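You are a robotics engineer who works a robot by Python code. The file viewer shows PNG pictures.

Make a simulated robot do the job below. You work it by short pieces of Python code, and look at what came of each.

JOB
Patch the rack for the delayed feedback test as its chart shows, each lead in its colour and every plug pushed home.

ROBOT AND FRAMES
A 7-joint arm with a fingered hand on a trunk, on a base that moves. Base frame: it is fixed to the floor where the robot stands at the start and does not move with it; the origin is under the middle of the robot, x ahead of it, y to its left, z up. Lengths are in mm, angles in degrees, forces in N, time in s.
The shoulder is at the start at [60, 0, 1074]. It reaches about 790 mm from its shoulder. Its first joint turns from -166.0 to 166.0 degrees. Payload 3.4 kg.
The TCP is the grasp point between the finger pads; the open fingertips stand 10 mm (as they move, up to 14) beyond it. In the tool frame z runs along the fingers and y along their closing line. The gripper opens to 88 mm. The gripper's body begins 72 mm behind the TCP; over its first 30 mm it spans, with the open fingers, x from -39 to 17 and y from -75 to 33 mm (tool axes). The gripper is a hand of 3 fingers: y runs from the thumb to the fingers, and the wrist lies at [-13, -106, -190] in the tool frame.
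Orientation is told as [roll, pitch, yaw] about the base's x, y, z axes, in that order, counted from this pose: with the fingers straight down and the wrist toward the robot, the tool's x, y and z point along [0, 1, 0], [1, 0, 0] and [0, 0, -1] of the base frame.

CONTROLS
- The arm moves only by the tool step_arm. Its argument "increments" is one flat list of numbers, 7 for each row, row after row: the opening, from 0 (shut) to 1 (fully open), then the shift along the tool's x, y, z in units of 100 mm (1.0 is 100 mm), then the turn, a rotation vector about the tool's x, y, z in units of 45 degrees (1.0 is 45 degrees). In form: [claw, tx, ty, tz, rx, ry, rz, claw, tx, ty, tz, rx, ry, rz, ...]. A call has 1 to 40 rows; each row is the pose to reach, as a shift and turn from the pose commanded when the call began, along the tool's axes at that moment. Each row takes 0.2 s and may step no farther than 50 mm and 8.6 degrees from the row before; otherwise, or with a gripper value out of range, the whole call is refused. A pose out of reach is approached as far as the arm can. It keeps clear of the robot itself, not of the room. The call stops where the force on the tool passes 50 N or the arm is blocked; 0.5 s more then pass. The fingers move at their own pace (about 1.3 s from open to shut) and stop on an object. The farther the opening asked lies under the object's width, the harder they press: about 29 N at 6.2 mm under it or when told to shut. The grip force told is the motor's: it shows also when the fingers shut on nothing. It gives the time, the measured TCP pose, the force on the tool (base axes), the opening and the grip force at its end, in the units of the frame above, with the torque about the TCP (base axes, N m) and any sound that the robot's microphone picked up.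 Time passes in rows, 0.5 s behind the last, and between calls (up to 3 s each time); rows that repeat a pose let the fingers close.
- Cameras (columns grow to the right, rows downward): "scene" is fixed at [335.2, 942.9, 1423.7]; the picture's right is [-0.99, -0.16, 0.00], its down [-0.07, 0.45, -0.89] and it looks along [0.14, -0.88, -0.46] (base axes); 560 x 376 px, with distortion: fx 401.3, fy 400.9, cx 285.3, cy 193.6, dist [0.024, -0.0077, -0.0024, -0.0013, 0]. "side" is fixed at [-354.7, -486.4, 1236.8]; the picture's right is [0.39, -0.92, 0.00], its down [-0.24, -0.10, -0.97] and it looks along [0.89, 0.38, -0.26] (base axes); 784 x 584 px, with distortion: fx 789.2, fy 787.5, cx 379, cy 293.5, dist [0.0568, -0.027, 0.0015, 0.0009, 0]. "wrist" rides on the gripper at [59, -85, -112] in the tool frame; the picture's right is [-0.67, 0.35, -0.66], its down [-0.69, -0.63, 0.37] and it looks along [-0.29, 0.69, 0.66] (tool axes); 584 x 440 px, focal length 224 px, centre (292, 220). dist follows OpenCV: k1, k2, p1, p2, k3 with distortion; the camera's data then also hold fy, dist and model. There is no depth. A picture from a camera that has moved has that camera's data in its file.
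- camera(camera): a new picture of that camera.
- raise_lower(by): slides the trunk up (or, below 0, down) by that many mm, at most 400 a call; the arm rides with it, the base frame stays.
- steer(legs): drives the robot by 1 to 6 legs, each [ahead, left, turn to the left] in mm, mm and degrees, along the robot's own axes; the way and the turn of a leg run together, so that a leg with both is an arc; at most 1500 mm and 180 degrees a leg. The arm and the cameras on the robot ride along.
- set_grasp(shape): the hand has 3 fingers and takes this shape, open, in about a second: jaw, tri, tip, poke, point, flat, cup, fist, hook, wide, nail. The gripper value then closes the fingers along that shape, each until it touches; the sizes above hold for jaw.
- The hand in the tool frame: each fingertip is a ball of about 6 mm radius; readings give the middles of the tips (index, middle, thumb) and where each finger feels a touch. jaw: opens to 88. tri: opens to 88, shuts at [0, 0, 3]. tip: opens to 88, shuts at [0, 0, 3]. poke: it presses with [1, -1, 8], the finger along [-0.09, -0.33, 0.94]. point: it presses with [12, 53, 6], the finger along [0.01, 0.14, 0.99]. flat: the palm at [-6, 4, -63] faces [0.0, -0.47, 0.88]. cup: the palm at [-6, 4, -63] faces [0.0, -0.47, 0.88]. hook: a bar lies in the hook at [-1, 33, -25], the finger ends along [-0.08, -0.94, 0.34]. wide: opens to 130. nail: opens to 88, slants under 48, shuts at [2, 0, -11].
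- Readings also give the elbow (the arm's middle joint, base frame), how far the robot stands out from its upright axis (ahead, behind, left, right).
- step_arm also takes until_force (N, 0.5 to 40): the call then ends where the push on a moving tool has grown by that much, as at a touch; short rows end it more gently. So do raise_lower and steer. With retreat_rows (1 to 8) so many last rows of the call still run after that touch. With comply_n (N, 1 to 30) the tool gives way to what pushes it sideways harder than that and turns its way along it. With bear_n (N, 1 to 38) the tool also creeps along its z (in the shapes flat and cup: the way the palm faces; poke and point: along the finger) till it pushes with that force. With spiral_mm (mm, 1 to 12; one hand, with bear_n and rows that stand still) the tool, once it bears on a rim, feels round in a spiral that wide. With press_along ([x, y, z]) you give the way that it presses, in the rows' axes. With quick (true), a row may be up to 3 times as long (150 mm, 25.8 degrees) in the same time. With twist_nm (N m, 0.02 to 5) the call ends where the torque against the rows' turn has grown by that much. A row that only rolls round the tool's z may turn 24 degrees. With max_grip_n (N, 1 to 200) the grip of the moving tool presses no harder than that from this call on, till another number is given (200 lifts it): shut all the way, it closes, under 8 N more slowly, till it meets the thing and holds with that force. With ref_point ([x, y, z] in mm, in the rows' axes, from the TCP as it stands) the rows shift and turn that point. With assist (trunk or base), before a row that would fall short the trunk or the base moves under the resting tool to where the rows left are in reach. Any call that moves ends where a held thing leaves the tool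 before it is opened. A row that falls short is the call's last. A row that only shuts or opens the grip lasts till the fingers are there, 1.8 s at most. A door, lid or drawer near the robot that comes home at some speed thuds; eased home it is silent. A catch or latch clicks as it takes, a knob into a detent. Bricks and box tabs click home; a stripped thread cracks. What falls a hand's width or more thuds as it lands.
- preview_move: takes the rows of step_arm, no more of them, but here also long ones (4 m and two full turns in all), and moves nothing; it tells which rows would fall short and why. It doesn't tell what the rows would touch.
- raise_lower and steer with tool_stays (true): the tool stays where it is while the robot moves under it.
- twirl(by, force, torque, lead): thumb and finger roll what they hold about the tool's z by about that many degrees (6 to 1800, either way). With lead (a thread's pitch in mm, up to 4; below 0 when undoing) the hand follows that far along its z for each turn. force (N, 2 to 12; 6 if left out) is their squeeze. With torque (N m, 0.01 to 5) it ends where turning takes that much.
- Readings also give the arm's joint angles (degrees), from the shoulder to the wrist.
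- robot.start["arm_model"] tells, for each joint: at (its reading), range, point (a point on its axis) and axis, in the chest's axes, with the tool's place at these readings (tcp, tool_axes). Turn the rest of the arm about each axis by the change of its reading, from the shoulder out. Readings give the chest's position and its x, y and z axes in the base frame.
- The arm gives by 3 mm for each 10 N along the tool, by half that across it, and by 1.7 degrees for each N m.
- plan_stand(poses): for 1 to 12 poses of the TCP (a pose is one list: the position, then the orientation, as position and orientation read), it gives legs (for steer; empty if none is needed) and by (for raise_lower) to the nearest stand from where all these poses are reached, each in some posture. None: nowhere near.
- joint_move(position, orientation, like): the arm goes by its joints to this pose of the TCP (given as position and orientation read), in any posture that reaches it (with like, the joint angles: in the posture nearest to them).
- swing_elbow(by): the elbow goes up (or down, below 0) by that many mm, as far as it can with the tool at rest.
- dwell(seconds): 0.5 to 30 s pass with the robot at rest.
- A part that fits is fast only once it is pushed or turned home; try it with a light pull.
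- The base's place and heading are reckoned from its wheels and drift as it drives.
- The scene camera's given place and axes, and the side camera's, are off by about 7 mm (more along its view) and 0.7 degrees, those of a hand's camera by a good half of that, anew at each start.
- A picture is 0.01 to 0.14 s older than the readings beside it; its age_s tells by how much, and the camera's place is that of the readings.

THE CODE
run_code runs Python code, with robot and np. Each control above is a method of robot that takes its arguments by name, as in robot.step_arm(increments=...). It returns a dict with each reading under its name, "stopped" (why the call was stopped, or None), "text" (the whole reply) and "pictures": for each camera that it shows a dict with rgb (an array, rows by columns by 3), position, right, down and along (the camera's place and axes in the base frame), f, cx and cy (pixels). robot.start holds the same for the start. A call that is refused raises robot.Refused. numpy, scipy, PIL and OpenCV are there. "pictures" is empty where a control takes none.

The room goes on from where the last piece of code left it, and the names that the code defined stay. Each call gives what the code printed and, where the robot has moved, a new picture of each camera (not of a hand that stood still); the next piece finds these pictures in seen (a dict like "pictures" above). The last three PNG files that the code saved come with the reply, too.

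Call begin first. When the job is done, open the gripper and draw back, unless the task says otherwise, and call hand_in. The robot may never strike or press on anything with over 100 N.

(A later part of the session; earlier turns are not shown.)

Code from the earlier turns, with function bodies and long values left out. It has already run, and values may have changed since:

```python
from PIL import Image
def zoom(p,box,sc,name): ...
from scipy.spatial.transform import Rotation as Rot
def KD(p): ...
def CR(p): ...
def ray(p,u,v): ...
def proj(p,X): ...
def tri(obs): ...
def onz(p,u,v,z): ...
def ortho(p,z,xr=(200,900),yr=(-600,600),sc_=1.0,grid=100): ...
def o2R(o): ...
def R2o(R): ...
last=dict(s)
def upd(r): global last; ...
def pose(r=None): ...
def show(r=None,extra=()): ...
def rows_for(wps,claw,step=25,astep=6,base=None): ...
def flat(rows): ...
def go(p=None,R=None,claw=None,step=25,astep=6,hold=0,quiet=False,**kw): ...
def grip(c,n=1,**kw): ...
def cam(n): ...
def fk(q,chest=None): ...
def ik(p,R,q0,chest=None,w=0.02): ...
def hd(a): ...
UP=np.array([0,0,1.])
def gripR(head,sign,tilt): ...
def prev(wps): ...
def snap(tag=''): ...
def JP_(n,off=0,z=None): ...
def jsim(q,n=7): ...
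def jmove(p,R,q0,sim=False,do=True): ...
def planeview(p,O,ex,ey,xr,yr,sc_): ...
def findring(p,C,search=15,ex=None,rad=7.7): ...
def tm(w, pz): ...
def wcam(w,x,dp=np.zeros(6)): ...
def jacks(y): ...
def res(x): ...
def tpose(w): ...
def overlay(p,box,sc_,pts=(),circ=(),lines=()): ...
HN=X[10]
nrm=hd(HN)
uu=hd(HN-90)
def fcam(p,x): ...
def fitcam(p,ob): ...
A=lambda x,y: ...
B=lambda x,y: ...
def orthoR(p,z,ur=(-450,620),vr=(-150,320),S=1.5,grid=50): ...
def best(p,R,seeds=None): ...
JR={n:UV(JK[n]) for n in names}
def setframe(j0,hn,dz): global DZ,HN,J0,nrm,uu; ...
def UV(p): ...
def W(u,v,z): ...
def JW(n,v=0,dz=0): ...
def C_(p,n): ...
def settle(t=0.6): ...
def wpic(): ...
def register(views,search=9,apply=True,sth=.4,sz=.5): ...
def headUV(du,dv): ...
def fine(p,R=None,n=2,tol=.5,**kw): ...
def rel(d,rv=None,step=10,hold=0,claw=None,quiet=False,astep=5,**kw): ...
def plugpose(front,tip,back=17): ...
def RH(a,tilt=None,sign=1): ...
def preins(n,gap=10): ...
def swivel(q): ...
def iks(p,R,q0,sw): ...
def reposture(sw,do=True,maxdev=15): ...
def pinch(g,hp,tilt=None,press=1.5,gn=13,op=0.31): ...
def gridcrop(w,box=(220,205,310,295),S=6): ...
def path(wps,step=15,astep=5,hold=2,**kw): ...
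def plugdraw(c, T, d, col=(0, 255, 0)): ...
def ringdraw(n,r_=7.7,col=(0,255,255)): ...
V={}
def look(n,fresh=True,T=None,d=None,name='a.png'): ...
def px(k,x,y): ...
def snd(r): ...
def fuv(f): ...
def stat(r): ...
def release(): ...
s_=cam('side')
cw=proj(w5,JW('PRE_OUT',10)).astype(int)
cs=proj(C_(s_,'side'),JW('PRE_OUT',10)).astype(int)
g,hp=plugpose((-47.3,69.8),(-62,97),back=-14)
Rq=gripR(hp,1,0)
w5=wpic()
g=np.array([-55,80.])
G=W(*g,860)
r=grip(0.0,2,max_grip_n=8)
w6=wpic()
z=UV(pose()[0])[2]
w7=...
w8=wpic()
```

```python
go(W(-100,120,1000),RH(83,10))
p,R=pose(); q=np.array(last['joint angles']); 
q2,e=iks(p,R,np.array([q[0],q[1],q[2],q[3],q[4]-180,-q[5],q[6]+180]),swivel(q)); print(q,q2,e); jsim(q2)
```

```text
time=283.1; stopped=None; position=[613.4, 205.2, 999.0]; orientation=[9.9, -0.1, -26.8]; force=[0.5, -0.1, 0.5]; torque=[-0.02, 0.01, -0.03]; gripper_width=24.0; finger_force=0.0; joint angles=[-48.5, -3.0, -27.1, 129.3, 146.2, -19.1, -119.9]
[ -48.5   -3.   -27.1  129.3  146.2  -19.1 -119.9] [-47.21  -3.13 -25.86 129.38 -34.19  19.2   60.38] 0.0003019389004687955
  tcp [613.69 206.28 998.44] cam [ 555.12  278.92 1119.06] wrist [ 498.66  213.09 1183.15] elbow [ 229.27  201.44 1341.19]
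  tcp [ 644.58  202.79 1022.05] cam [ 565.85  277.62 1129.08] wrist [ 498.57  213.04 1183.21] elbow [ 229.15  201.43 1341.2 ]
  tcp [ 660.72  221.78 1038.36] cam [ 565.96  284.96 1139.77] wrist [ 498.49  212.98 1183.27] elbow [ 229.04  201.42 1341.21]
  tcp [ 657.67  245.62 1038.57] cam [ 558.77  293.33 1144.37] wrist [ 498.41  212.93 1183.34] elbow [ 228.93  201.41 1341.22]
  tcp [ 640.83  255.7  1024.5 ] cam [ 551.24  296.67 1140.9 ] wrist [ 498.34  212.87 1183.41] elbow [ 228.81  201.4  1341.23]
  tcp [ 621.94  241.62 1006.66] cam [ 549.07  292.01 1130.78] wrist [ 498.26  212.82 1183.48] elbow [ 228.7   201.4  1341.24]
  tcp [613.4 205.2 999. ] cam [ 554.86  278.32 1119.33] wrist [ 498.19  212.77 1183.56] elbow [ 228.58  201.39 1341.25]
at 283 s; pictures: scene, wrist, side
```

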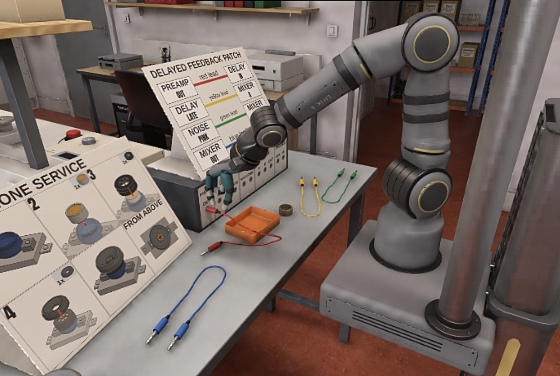

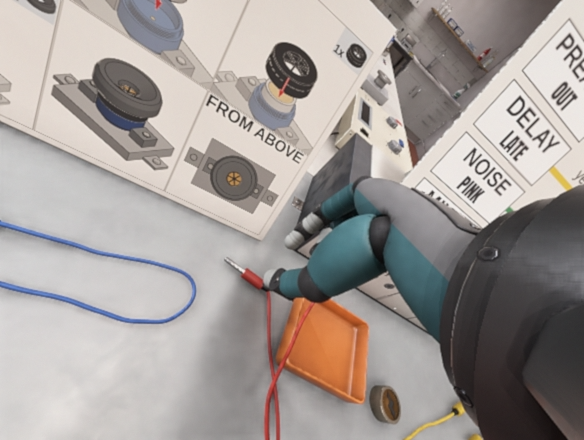

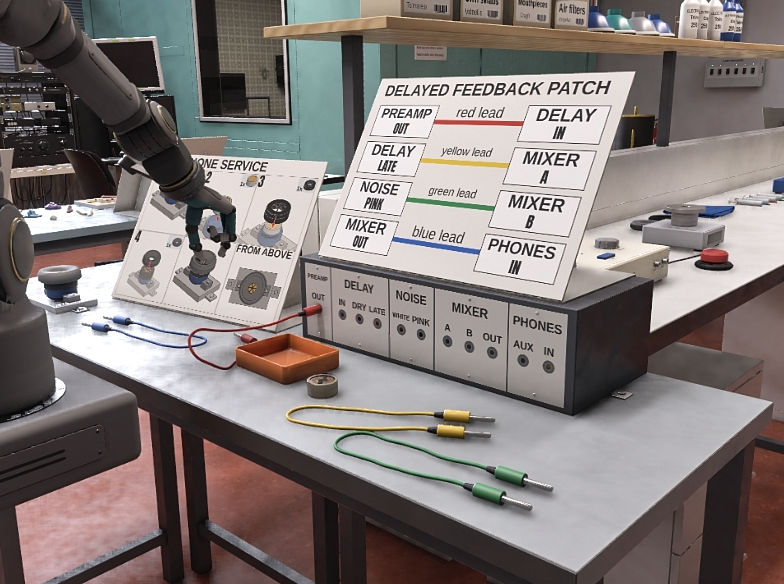

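```python
r=upd(robot.joint_move(position=[float(x) for x in p],orientation=[float(x) for x in R2o(R)],like=[float(x) for x in q2])); show(r)
go(W(-75,80,940),RH(83))
reposture(50,do=False)
```

```text
time=286.7; stopped=None; position=[612.9, 204.6, 1000.2]; orientation=[10.0, 0.1, -26.7]; force=[-0.8, 0.2, -1.2]; torque=[-0.01, -0.01, -0.02]; gripper_width=24.0; finger_force=0.0; joint angles=[-39.6, -2.7, -18.6, 129.1, -32.0, 18.9, 58.3]
time=288.1; stopped=None; position=[644.0, 168.6, 937.3]; orientation=[19.9, -0.2, -26.6]; force=[-0.4, -0.2, -0.1]; torque=[0.03, 0.04, 0.02]; gripper_width=24.0; finger_force=0.1; joint angles=[20.8, 14.1, 31.3, 127.9, 21.4, -1.1, -1.0]
   [-36.  14. -28. 128. -81. -11. 109.] 7
   [-70.  27. -66. 128. -79. -25. 117.] 24
   [-80.  50. -82. 128. -72. -46. 127.] 50
at 288 s; pictures: scene, wrist, side
```

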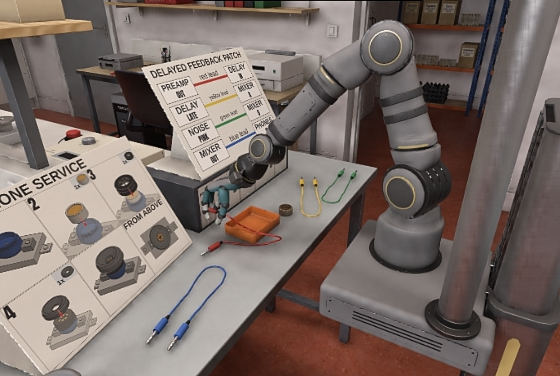

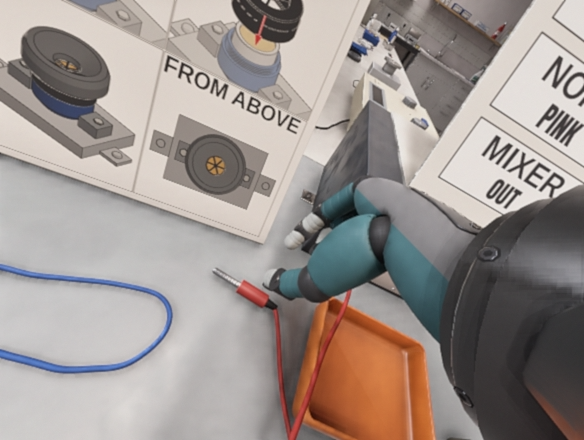

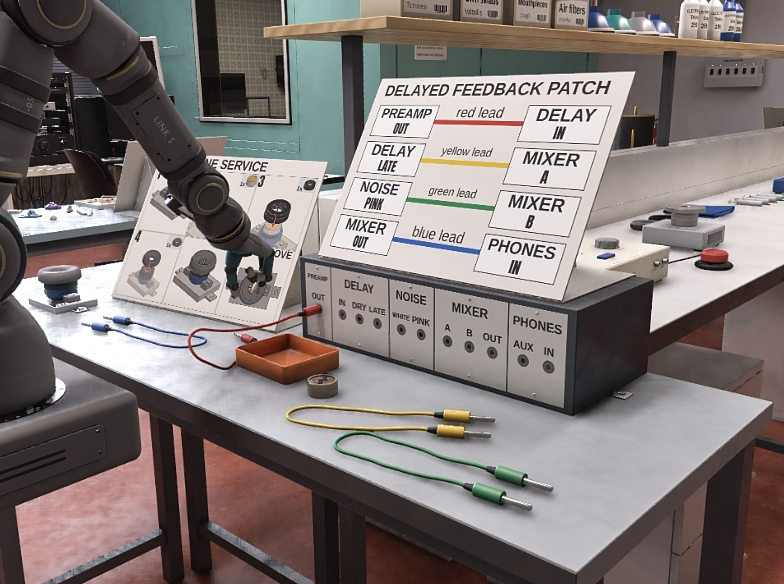

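```python
p,R=pose(); q=np.array(last['joint angles'])
pf,Rf,_=fk(q)
qa,e=iks(pf,Rf,np.array([0,12,10,128,95,6,-72.]),-2); print(qa,e,swivel(q)); jsim(qa,5)
if e<1 and qa[5]>0 and qa[4]>0:
    r=upd(robot.joint_move(position=[float(x) for x in p],orientation=[float(x) for x in R2o(R)],like=[float(x) for x in qa])); show(r)
    reposture(45,do=False)
```

```text
[  0.08  12.32   9.49 127.89 105.78   4.06 -82.37] 0.0007652052474293443 -7.2772635254509215
  tcp [644.65 169.01 936.54] cam [ 576.24  222.72 1061.78] wrist [ 515.45  148.17 1110.49] elbow [ 288.46  160.61 1324.95]
  tcp [640.38 167.96 932.12] cam [ 575.38  222.4  1058.85] wrist [ 515.58  148.26 1109.38] elbow [ 290.32  166.04 1325.28]
  tcp [638.64 168.72 930.62] cam [ 574.78  222.67 1058.13] wrist [ 515.62  148.28 1109.04] elbow [ 291.57  171.46 1325.69]
  tcp [640.1  169.66 932.16] cam [ 574.96  222.99 1059.29] wrist [ 515.59  148.25 1109.44] elbow [ 292.24  176.82 1326.16]
  tcp [644.65 169.01 936.54] cam [ 576.24  222.72 1061.78] wrist [ 515.48  148.16 1110.52] elbow [ 292.35  182.05 1326.7 ]
time=290.3; stopped=None; position=[643.9, 168.7, 937.2]; orientation=[19.9, 0.0, -26.2]; force=[-0.7, -0.1, 0.1]; torque=[0.0, 0.0, 0.02]; gripper_width=24.0; finger_force=0.0; joint angles=[-0.2, 12.4, 9.0, 127.7, 101.1, 4.4, -78.0]
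   [-51.  17. -45. 128.  98.  16. -67.] 12
   [-74.  33. -72. 128. 103.  31. -60.] 31
   [-79.  46. -80. 128. 106.  42. -55.] 45
at 290 s; pictures: scene, wrist, side
```

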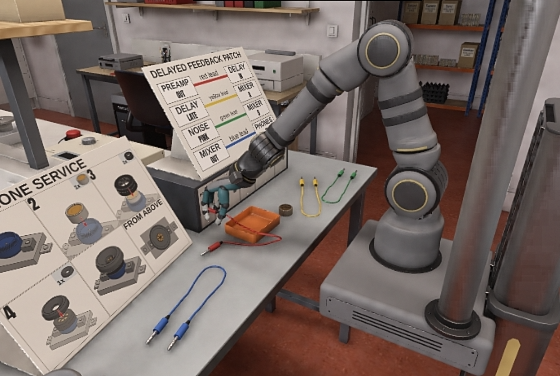

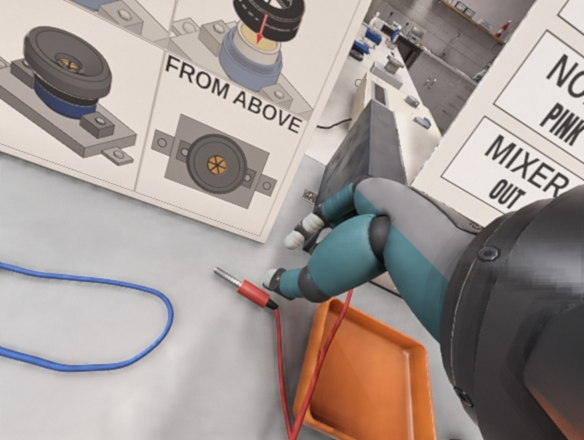

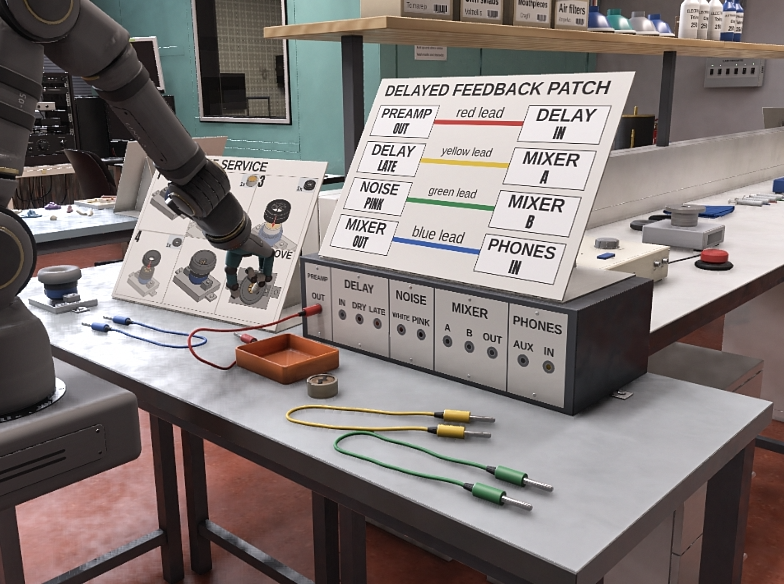

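```python
reposture(45); settle(); w8=wpic()
Image.fromarray(orthoR(w8,858,(-130,-30),(30,130),8,10)).save('a.png')
prev([(W(-75,78,860),RH(83)),(W(-75,90,935),RH(70)),(W(52,90,935),RH(0)),preins('D_IN'),preins('D_IN',-33)])
```

```text
[-51.  17. -45. 128.  98.  16. -67.] 12
   [-74.  33. -72. 128. 103.  31. -60.] 31
   [-79.  46. -80. 128. 106.  42. -55.] 45
time=294.3; stopped=None; position=[643.2, 168.9, 937.5]; orientation=[20.2, 0.1, -26.2]; force=[0.1, -0.6, -0.3]; torque=[0.01, 0.02, -0.03]; gripper_width=24.0; finger_force=0.0; joint angles=[-78.4, 42.7, -78.7, 127.8, 105.5, 40.3, -56.1]
swivel 41.98467243094898 [-136.16  435.58 1267.83]
every row is in reach
fingertips at the last pose, as now bent (base frame): [[657.0, 8.0, 904.0], [644.0, 35.0, 942.0], [669.0, 41.0, 904.0]]
at 295 s; pictures: scene, wrist, side, a.png
```

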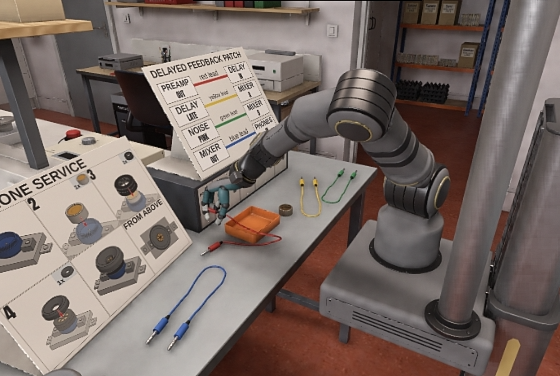

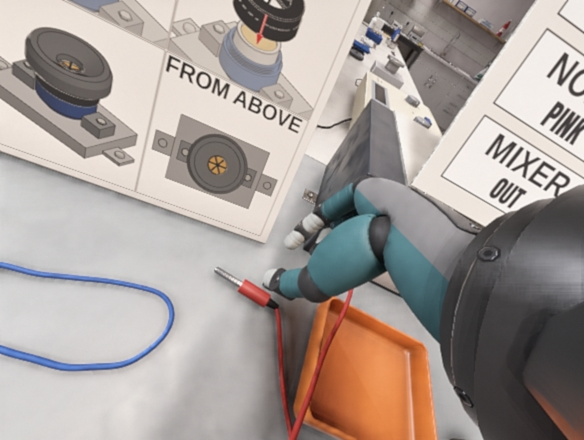

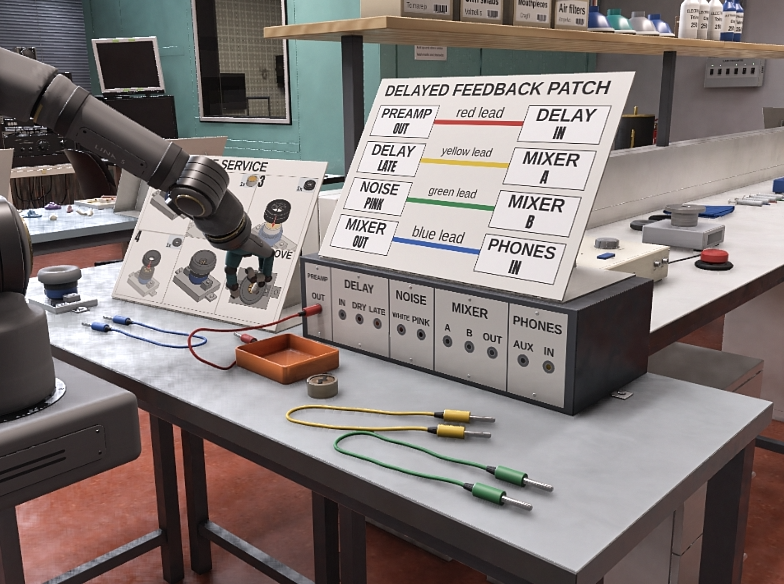

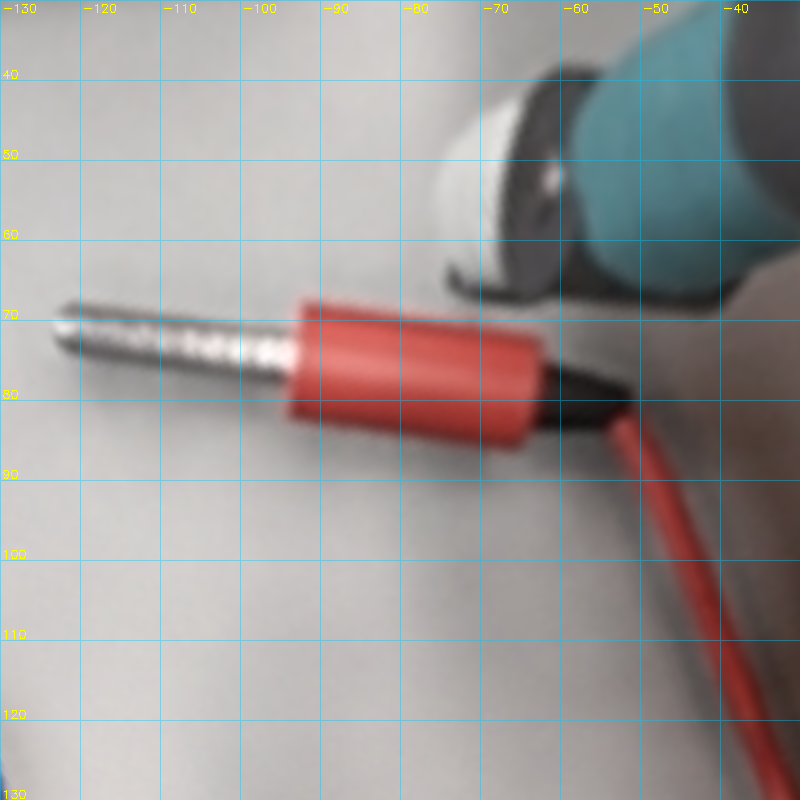

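```python
g,hp=plugpose((-93.2,74.9),(-123,70.7),back=18)
ok=pinch(g,hp); print(ok)
if ok:
    r=rel(UP*12,step=4,hold=1); show(r,['fingertips','touch']); wb=wpic()
    if r['gripper_width']>7:
        r=path([(W(-70,90,915),RH(65)),(W(-30,95,940),RH(30)),(W(52,85,930),RH(0)),preins('D_IN',14)],step=14,astep=4.5,hold=3)
        look('D_IN')
```

```text
time=299.5; stopped=stopped in row 9: the force on the tool changed by as much as was asked; the commanded pose now lies on the row's line, as far along as the tool got; position=[645.3, 166.7, 859.6]; orientation=[20.0, 0.2, -27.4]; force=[-0.9, 0.1, 0.8]; torque=[0.01, 0.01, 0.01]; gripper_width=28.1; finger_force=0.1; joint angles=[-69.3, 54.4, -65.1, 127.0, 126.8, 43.2, -68.3]
   uvz [-74.22  77.22 860.53]
touch [None, None, [-4.1, -22.0, 10.2]] aim [-75.38  77.41]
pressed [0.38, 0.21, 3.58] [None, None, [-4.4, -20.9, 10.5]] [-74.62  79.06 860.93]
time=302.8; stopped=None; position=[643.3, 167.3, 860.5]; orientation=[20.0, 0.1, -27.4]; force=[-1.1, -0.8, 2.8]; torque=[0.05, 0.03, 0.03]; gripper_width=8.0; finger_force=13.3; joint angles=[-69.4, 54.4, -65.1, 127.2, 127.0, 43.2, -68.4]; fingertips=[[1.2, 8.8, 2.6], [-7.1, -2.1, -49.1], [0.2, -11.6, 2.1]]; touch=[[1.0, 5.7, 3.3], None, [-1.3, -8.2, 3.9]]
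[-74.11  79.3  861.43]
True
time=303.9; stopped=None; position=[644.0, 167.6, 870.9]; orientation=[19.9, 0.1, -27.2]; force=[0.3, 1.0, 0.5]; torque=[0.0, -0.01, 0.02]; gripper_width=8.3; finger_force=5.3; joint angles=[-70.4, 52.4, -66.6, 127.5, 124.3, 42.3, -67.2]
   uvz [-74.63  78.74 871.83]
time=303.9; stopped=None; position=[644.0, 167.6, 870.9]; orientation=[19.9, 0.1, -27.2]; force=[0.3, 1.0, 0.5]; torque=[0.0, -0.01, 0.02]; gripper_width=8.3; finger_force=5.3; joint angles=[-70.4, 52.4, -66.6, 127.5, 124.3, 42.3, -67.2]; fingertips=[[0.5, 10.3, 4.3], [-6.7, -2.3, -49.6], [0.0, -12.7, 2.2]]; touch=[[0.2, 6.4, 3.5], None, [0.6, -6.5, 2.7]]
time=309.0; stopped=None; position=[617.2, 41.0, 906.5]; orientation=[20.1, 0.2, -109.7]; force=[-0.1, 0.2, 0.0]; torque=[-0.02, -0.01, -0.02]; gripper_width=7.0; finger_force=6.1; joint angles=[-47.5, 33.5, -38.8, 112.5, 145.3, -37.7, -40.9]
   uvz [ 53.62  61.51 907.43]
drawn tip rel. jack u,v,z [-0.76 13.57 -0.69] yaw -0.06344073104674873 pitch 0.06759027715623542
at 309 s; pictures: scene, wrist, side, a.png
```

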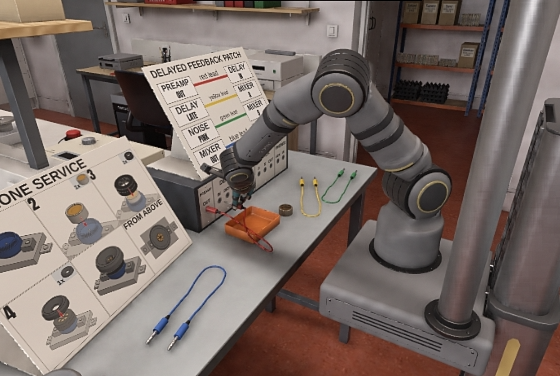

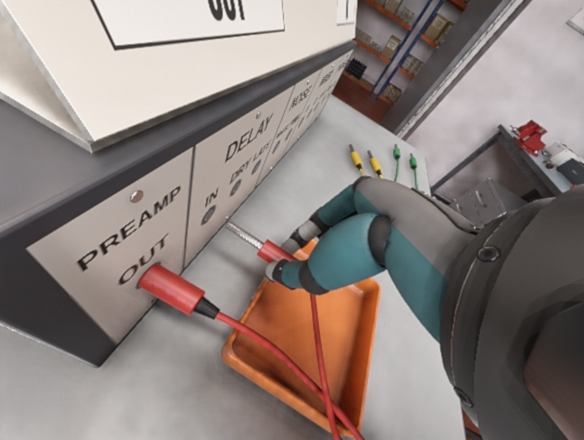

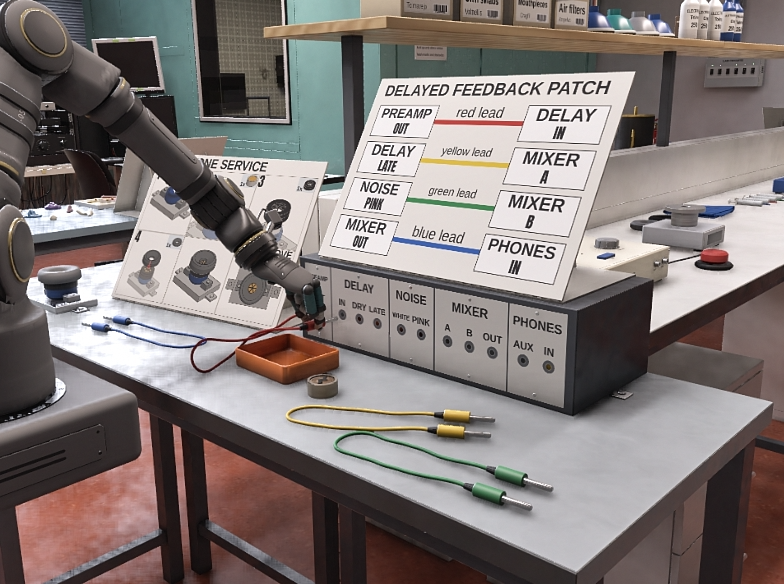

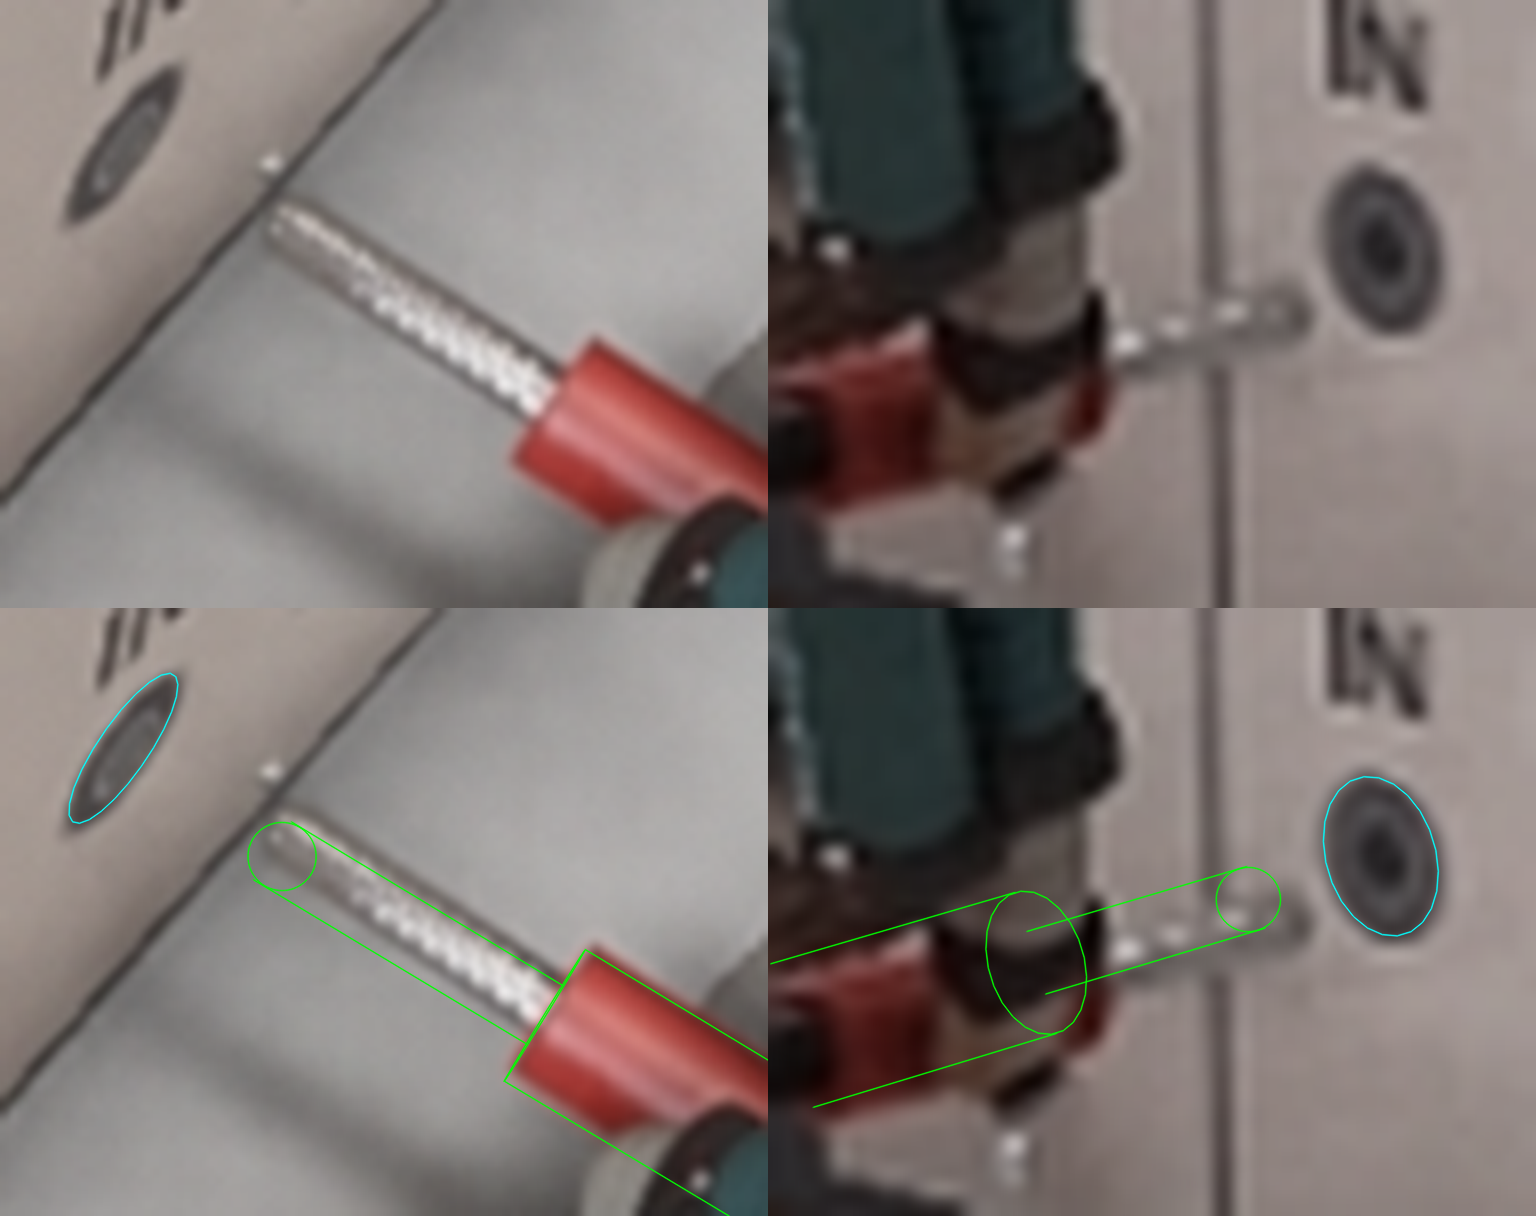

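```python
def meas(n,ringw,rings,tipw,tips,basew=None,bases=None):
    ow=np.array(px('w',*ringw)[1:])-proj(V['w'],JW(n)); os_=np.array(px('s',*rings)[1:])-proj(V['s'],JW(n))
    def T_(a,b):
        a=px('w',*a);b=px('s',*b)
        return tri([(a[0],a[1]-ow[0],a[2]-ow[1]),(b[0],b[1]-os_[0],b[2]-os_[1])])
    T,e=T_(tipw,tips); print('tip ball rel',UV(T)-UV(JW(n)),e)
    d=nrm.copy()
    if basew:
        Bc,e=T_(basew,bases); d=(T-Bc)/np.linalg.norm(T-Bc); print('base rel',UV(Bc)-UV(JW(n)),e,'len',np.linalg.norm(T-Bc),'yaw left',np.degrees(np.arctan2(-d@uu,d@nrm)),'pitch',np.degrees(np.arcsin(d[2])))
    V['T']=T; V['d']=d; V['n']=n
    return T,d
T,d=meas('D_IN',(123,145),(1384,251),(293,226),(1281,315),(554,399),(1060,372))
look('D_IN',fresh=False,T=T+3*d,d=d)
```

```text
tip ball rel [ 2.94 15.94 -1.92] [0.4 0.4]
base rel [ 1.75 43.64 -1.69] [0.18 0.18] len 27.724617879574208 yaw left -2.4568385099532004 pitch -0.4782579416669596
drawn tip rel. jack u,v,z [ 3.07 12.94 -1.95] yaw -2.4568385099532004 pitch -0.4782579416669596
at 309 s; pictures: a.png
```

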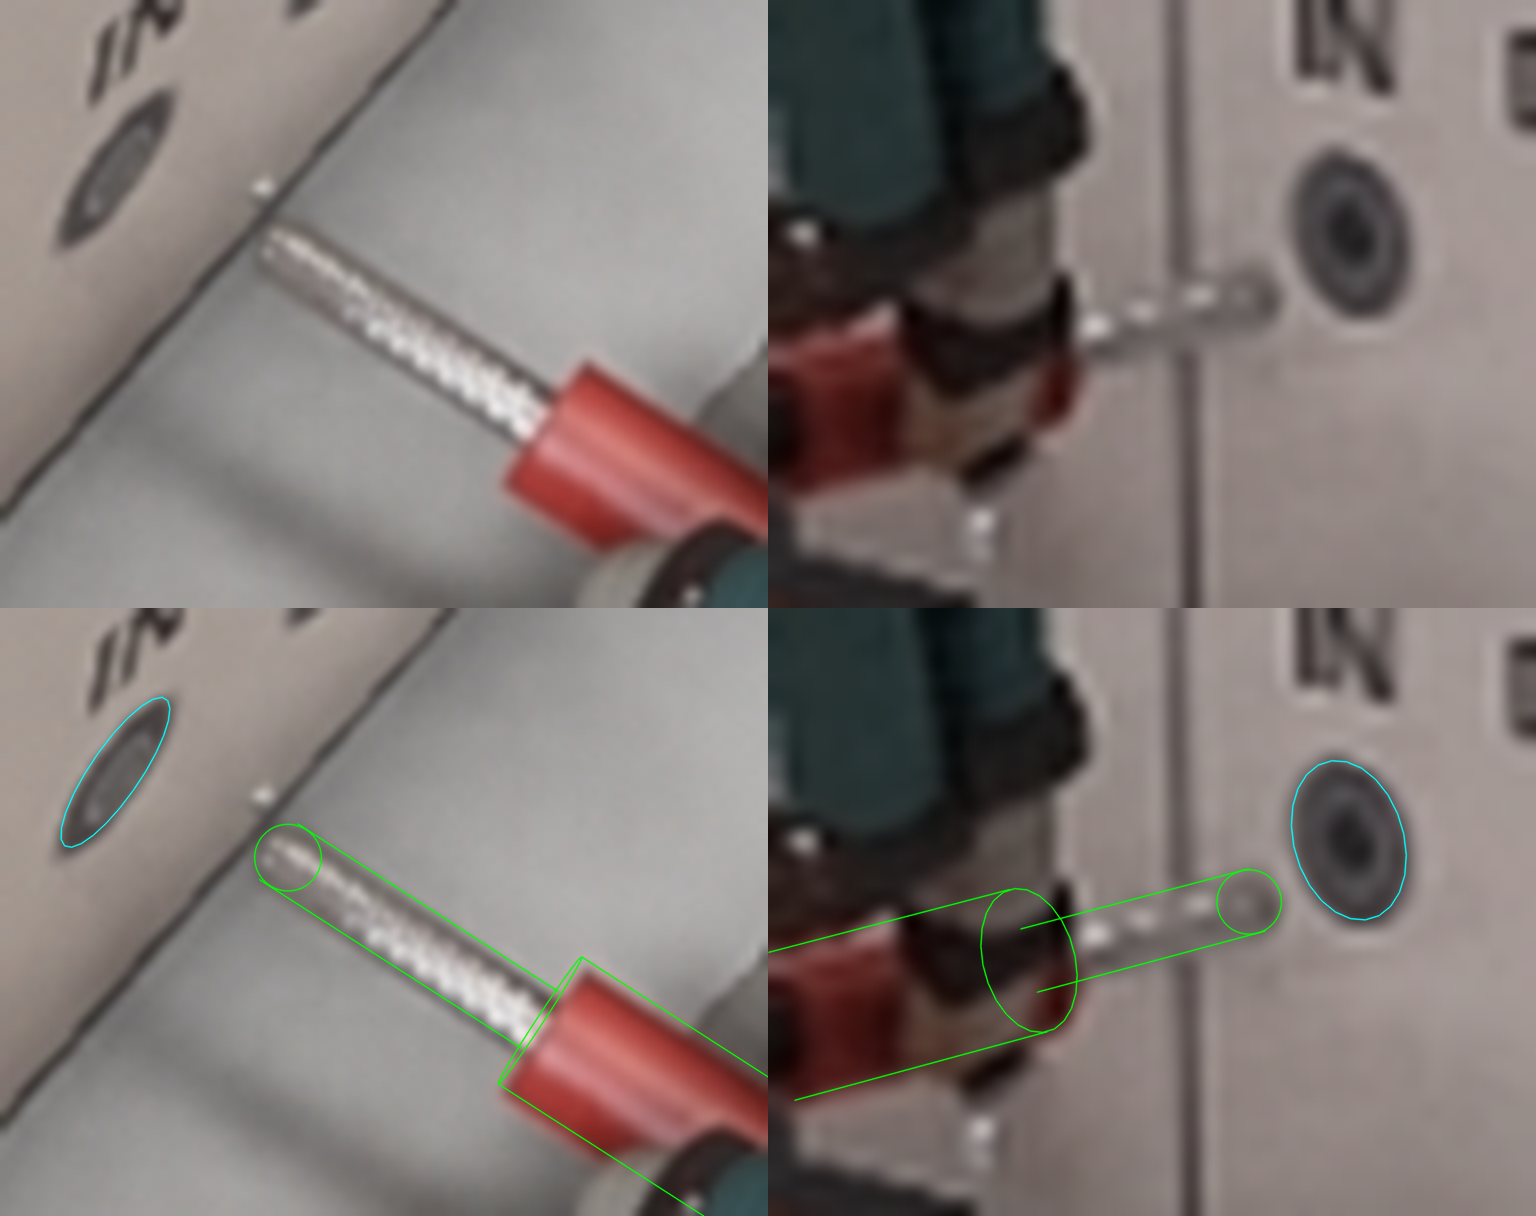

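```python
def align(vball=9,frac=1.0):
    T,d,n=V['T'],V['d'],V['n']; p,R=V['tp']
    ax=np.cross(d,nrm); rv=ax/np.linalg.norm(ax)*np.arcsin(np.linalg.norm(ax))*frac if np.linalg.norm(ax)>1e-6 else np.zeros(3)
    Q=Rot.from_rotvec(rv).as_matrix(); Tn=JW(n,vball); pn=Tn+Q@(p-T)
    return rel(pn-p,np.degrees(rv),step=4,astep=2,quiet=True)
def feed():
    r=rel(nrm*22,step=2,until_force=3.0,quiet=True); show(r,['fingertips','touch']); print(UV(pose()[0]))
align(); feed(); look('D_IN')
```

```text
time=313.0; stopped=stopped in row 12: the force on the tool changed by as much as was asked; the commanded pose now lies on the row's line, as far along as the tool got; position=[640.8, 33.1, 907.9]; orientation=[20.5, 0.2, -107.4]; force=[-0.4, -0.3, -0.3]; torque=[-0.01, 0.0, -0.01]; gripper_width=7.1; finger_force=9.6; joint angles=[-41.7, 35.1, -34.4, 107.4, 143.8, -37.7, -43.0]
   uvz [ 53.15  36.62 908.83]
time=313.0; stopped=stopped in row 12: the force on the tool changed by as much as was asked; the commanded pose now lies on the row's line, as far along as the tool got; position=[640.8, 33.1, 907.9]; orientation=[20.5, 0.2, -107.4]; force=[-0.4, -0.3, -0.3]; torque=[-0.01, 0.0, -0.01]; gripper_width=7.1; finger_force=9.6; joint angles=[-41.7, 35.1, -34.4, 107.4, 143.8, -37.7, -43.0]; fingertips=[[0.5, 10.3, 4.3], [-6.7, -2.3, -49.6], [0.5, -11.3, 2.9]]; touch=[[1.7, 6.9, 4.2], None, [0.1, -7.6, 3.4]]
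[ 53.15  36.62 908.83]
drawn tip rel. jack u,v,z [ -1.12 -12.32   1.29] yaw 2.1292272638964738 pitch 0.4083640896818607
at 313 s; pictures: scene, wrist, side, a.png
```

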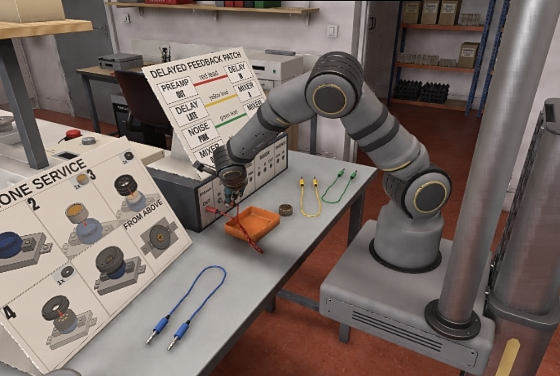

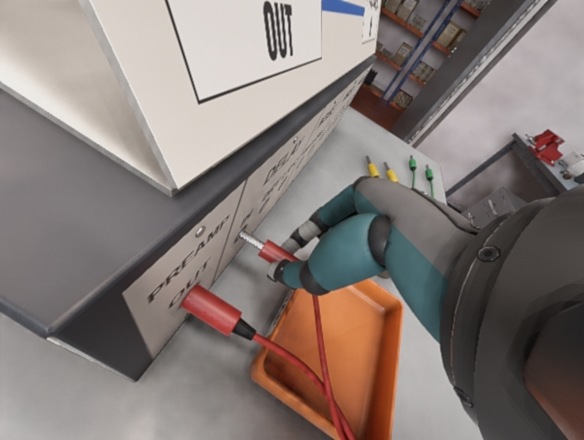

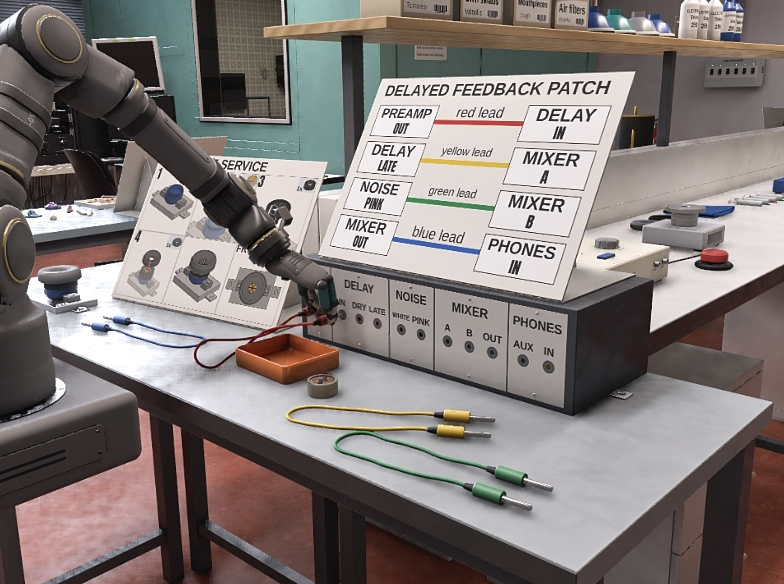

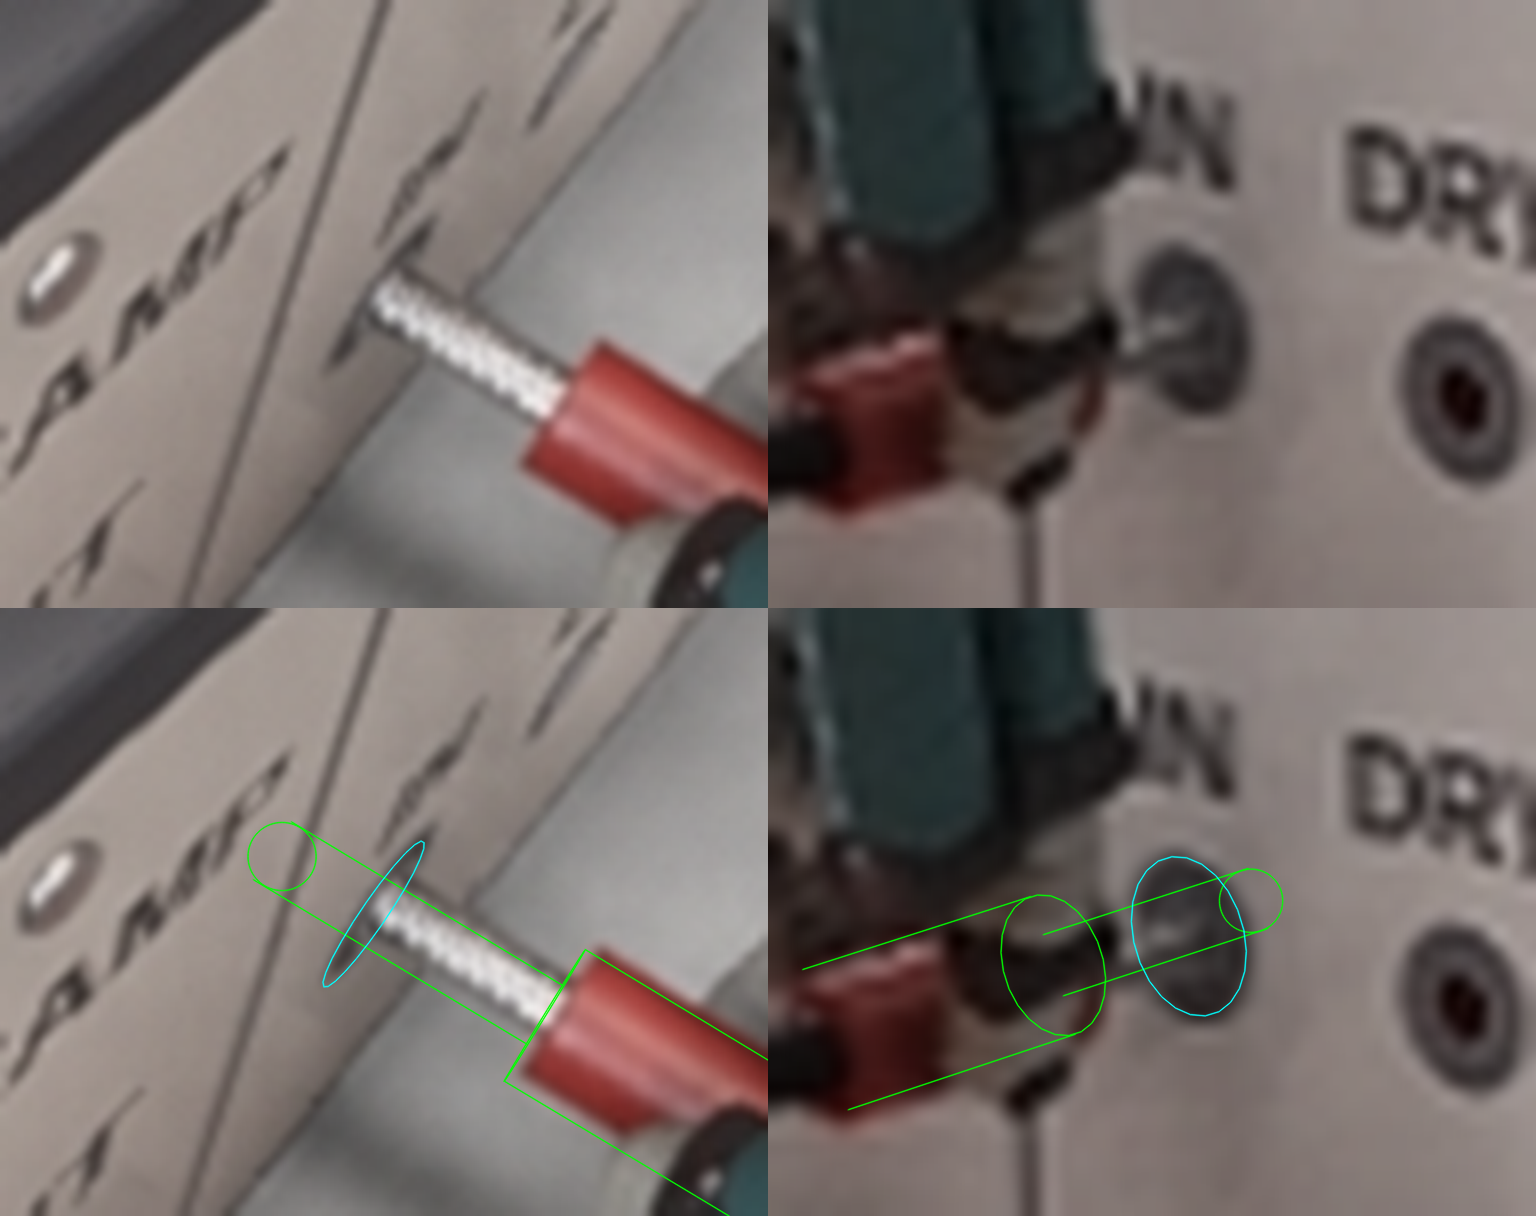

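```python
def push_home(vmin=11.5):
    r=grip(0.0,2,max_grip_n=30); snapped=False; extra=0
    for i in range(16):
        r=rel(nrm*(1.5 if snapped else 3),step=1.5,hold=2,quiet=True,until_force=12); F=stat(r)
        if snapped: extra+=1
        if any('snap' in x for x in snd(r)): snapped=True
        if r['stopped'] or F[1]>22 or r['gripper_width']<3 or UV(pose()[0])[1]<vmin or abs(F[0])>6 or abs(F[2])>6 or extra>=2: break
    print('snapped',snapped,last.get('touch'),last['torque']); return snapped
def inspect(n,v=75,z=950,name='a.png'):
    go(W(JR[n][0],v,z),RH(0),step=15); settle(); w5=wpic(); s_=cam('side')
    cw=proj(w5,JW(n,10)).astype(int); cs=proj(C_(s_,'side'),JW(n,10)).astype(int)
    Image.fromarray(np.hstack([overlay(w5,(cw[0]-48,cw[1]-38,cw[0]+48,cw[1]+38),8),overlay(s_,(cs[0]-24,cs[1]-19,cs[0]+24,cs[1]+19),16)])).save(name)
    return w5
if push_home():
    release(); w5=inspect('D_IN')
else: look('D_IN')
```

```text
time=316.0; stopped=stopped in row 4: the force on the tool changed by as much as was asked; the commanded pose now lies on the row's line, as far along as the tool got; position=[641.1, 33.0, 912.9]; orientation=[20.6, 0.1, -107.4]; force=[-1.2, 0.6, 7.0]; torque=[-0.08, -0.05, 0.03]; gripper_width=4.3; finger_force=29.9; joint angles=[-41.6, 34.8, -34.2, 107.2, 143.7, -38.2, -43.3]
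   uvz [ 53.14  36.31 913.83]
[ 53.14  36.31 913.83] F [-0.2  1.3  7. ] 4.3 29.9 []
snapped False [[-2.1, 5.3, 7.0], None, [-0.2, -6.3, 6.7]] [-0.08, -0.05, 0.03]
drawn tip rel. jack u,v,z [ -2.03 -11.84   5.38] yaw 2.196020468701885 pitch 0.6071102492643233
at 316 s; pictures: scene, wrist, side, a.png
```

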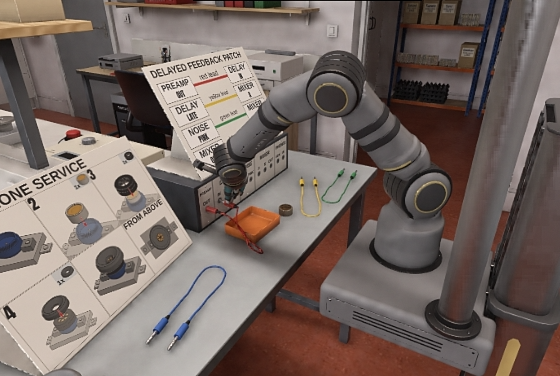

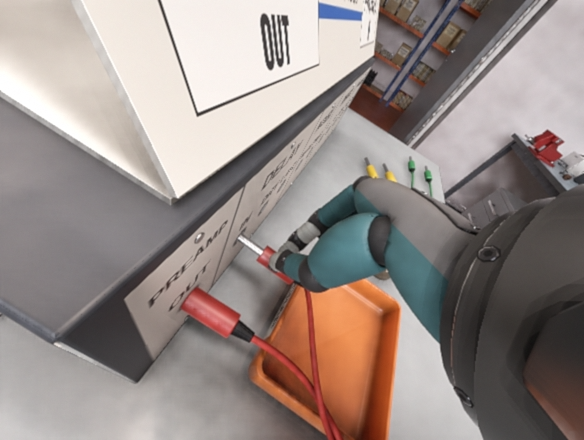

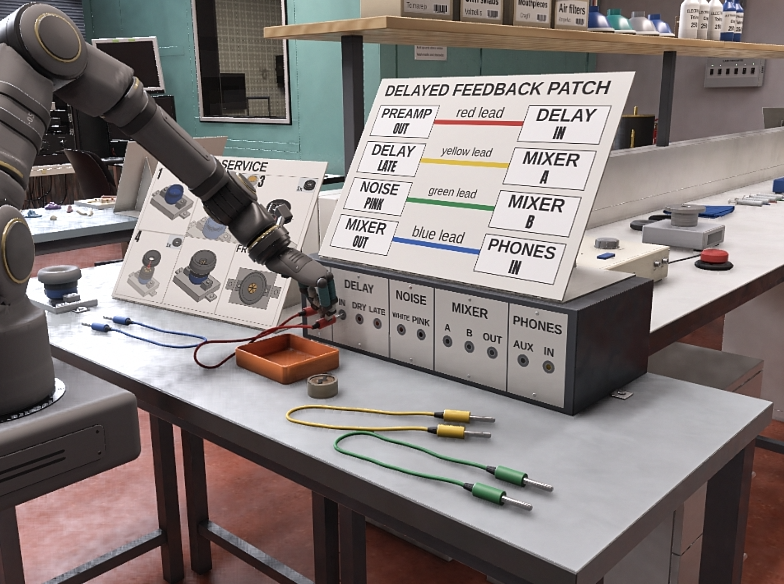

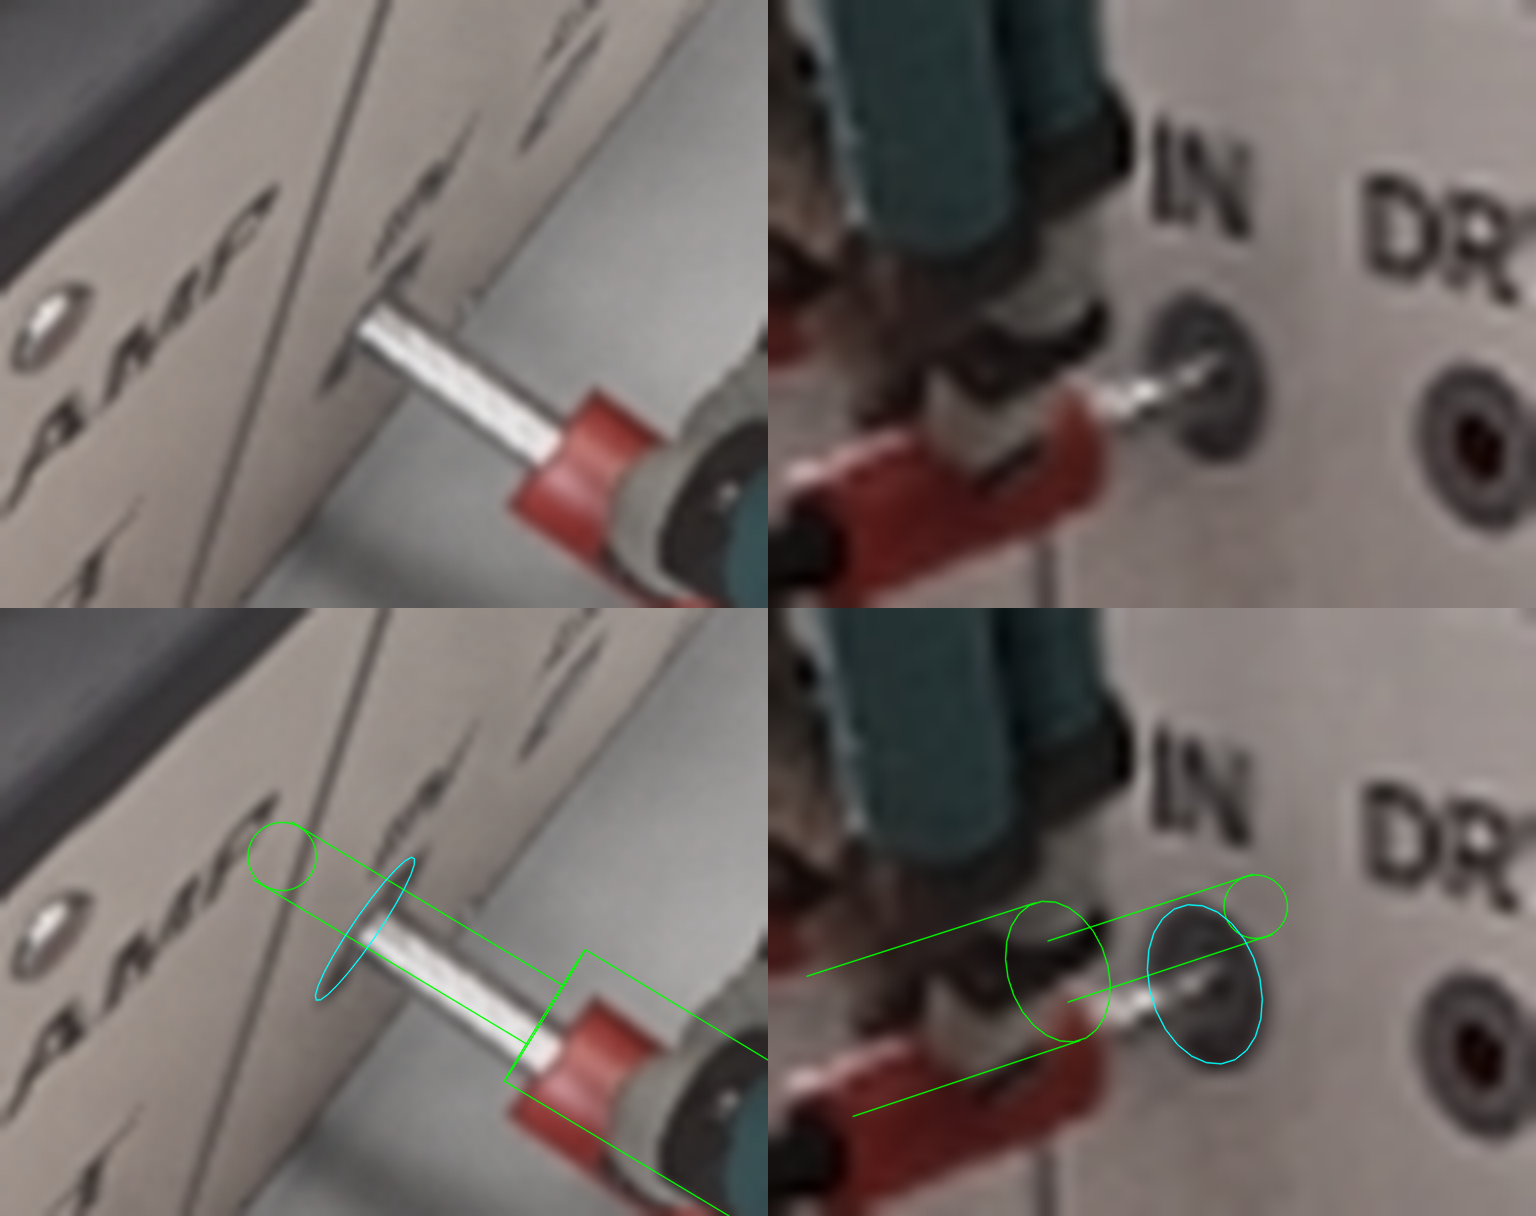

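```python
r=grip(0.22,3,max_grip_n=13); stat(r); show(r,['touch'])
look('D_IN')
```

```text
[ 54.1   35.12 913.63] F [ 1.4 -0.2  2.1] 21.3 0.1 []
time=318.7; stopped=None; position=[641.9, 31.7, 912.7]; orientation=[20.5, 0.1, -107.5]; force=[-0.1, 0.5, -0.8]; torque=[-0.01, 0.01, 0.03]; gripper_width=21.3; finger_force=0.1; joint angles=[-41.3, 34.4, -34.2, 107.3, 143.6, -38.3, -43.5]; touch=None
drawn tip rel. jack u,v,z [ -1.59 -12.4    5.89] yaw 2.1968296977777606 pitch 0.41685339285769063
at 319 s; pictures: scene, wrist, side, a.png
```

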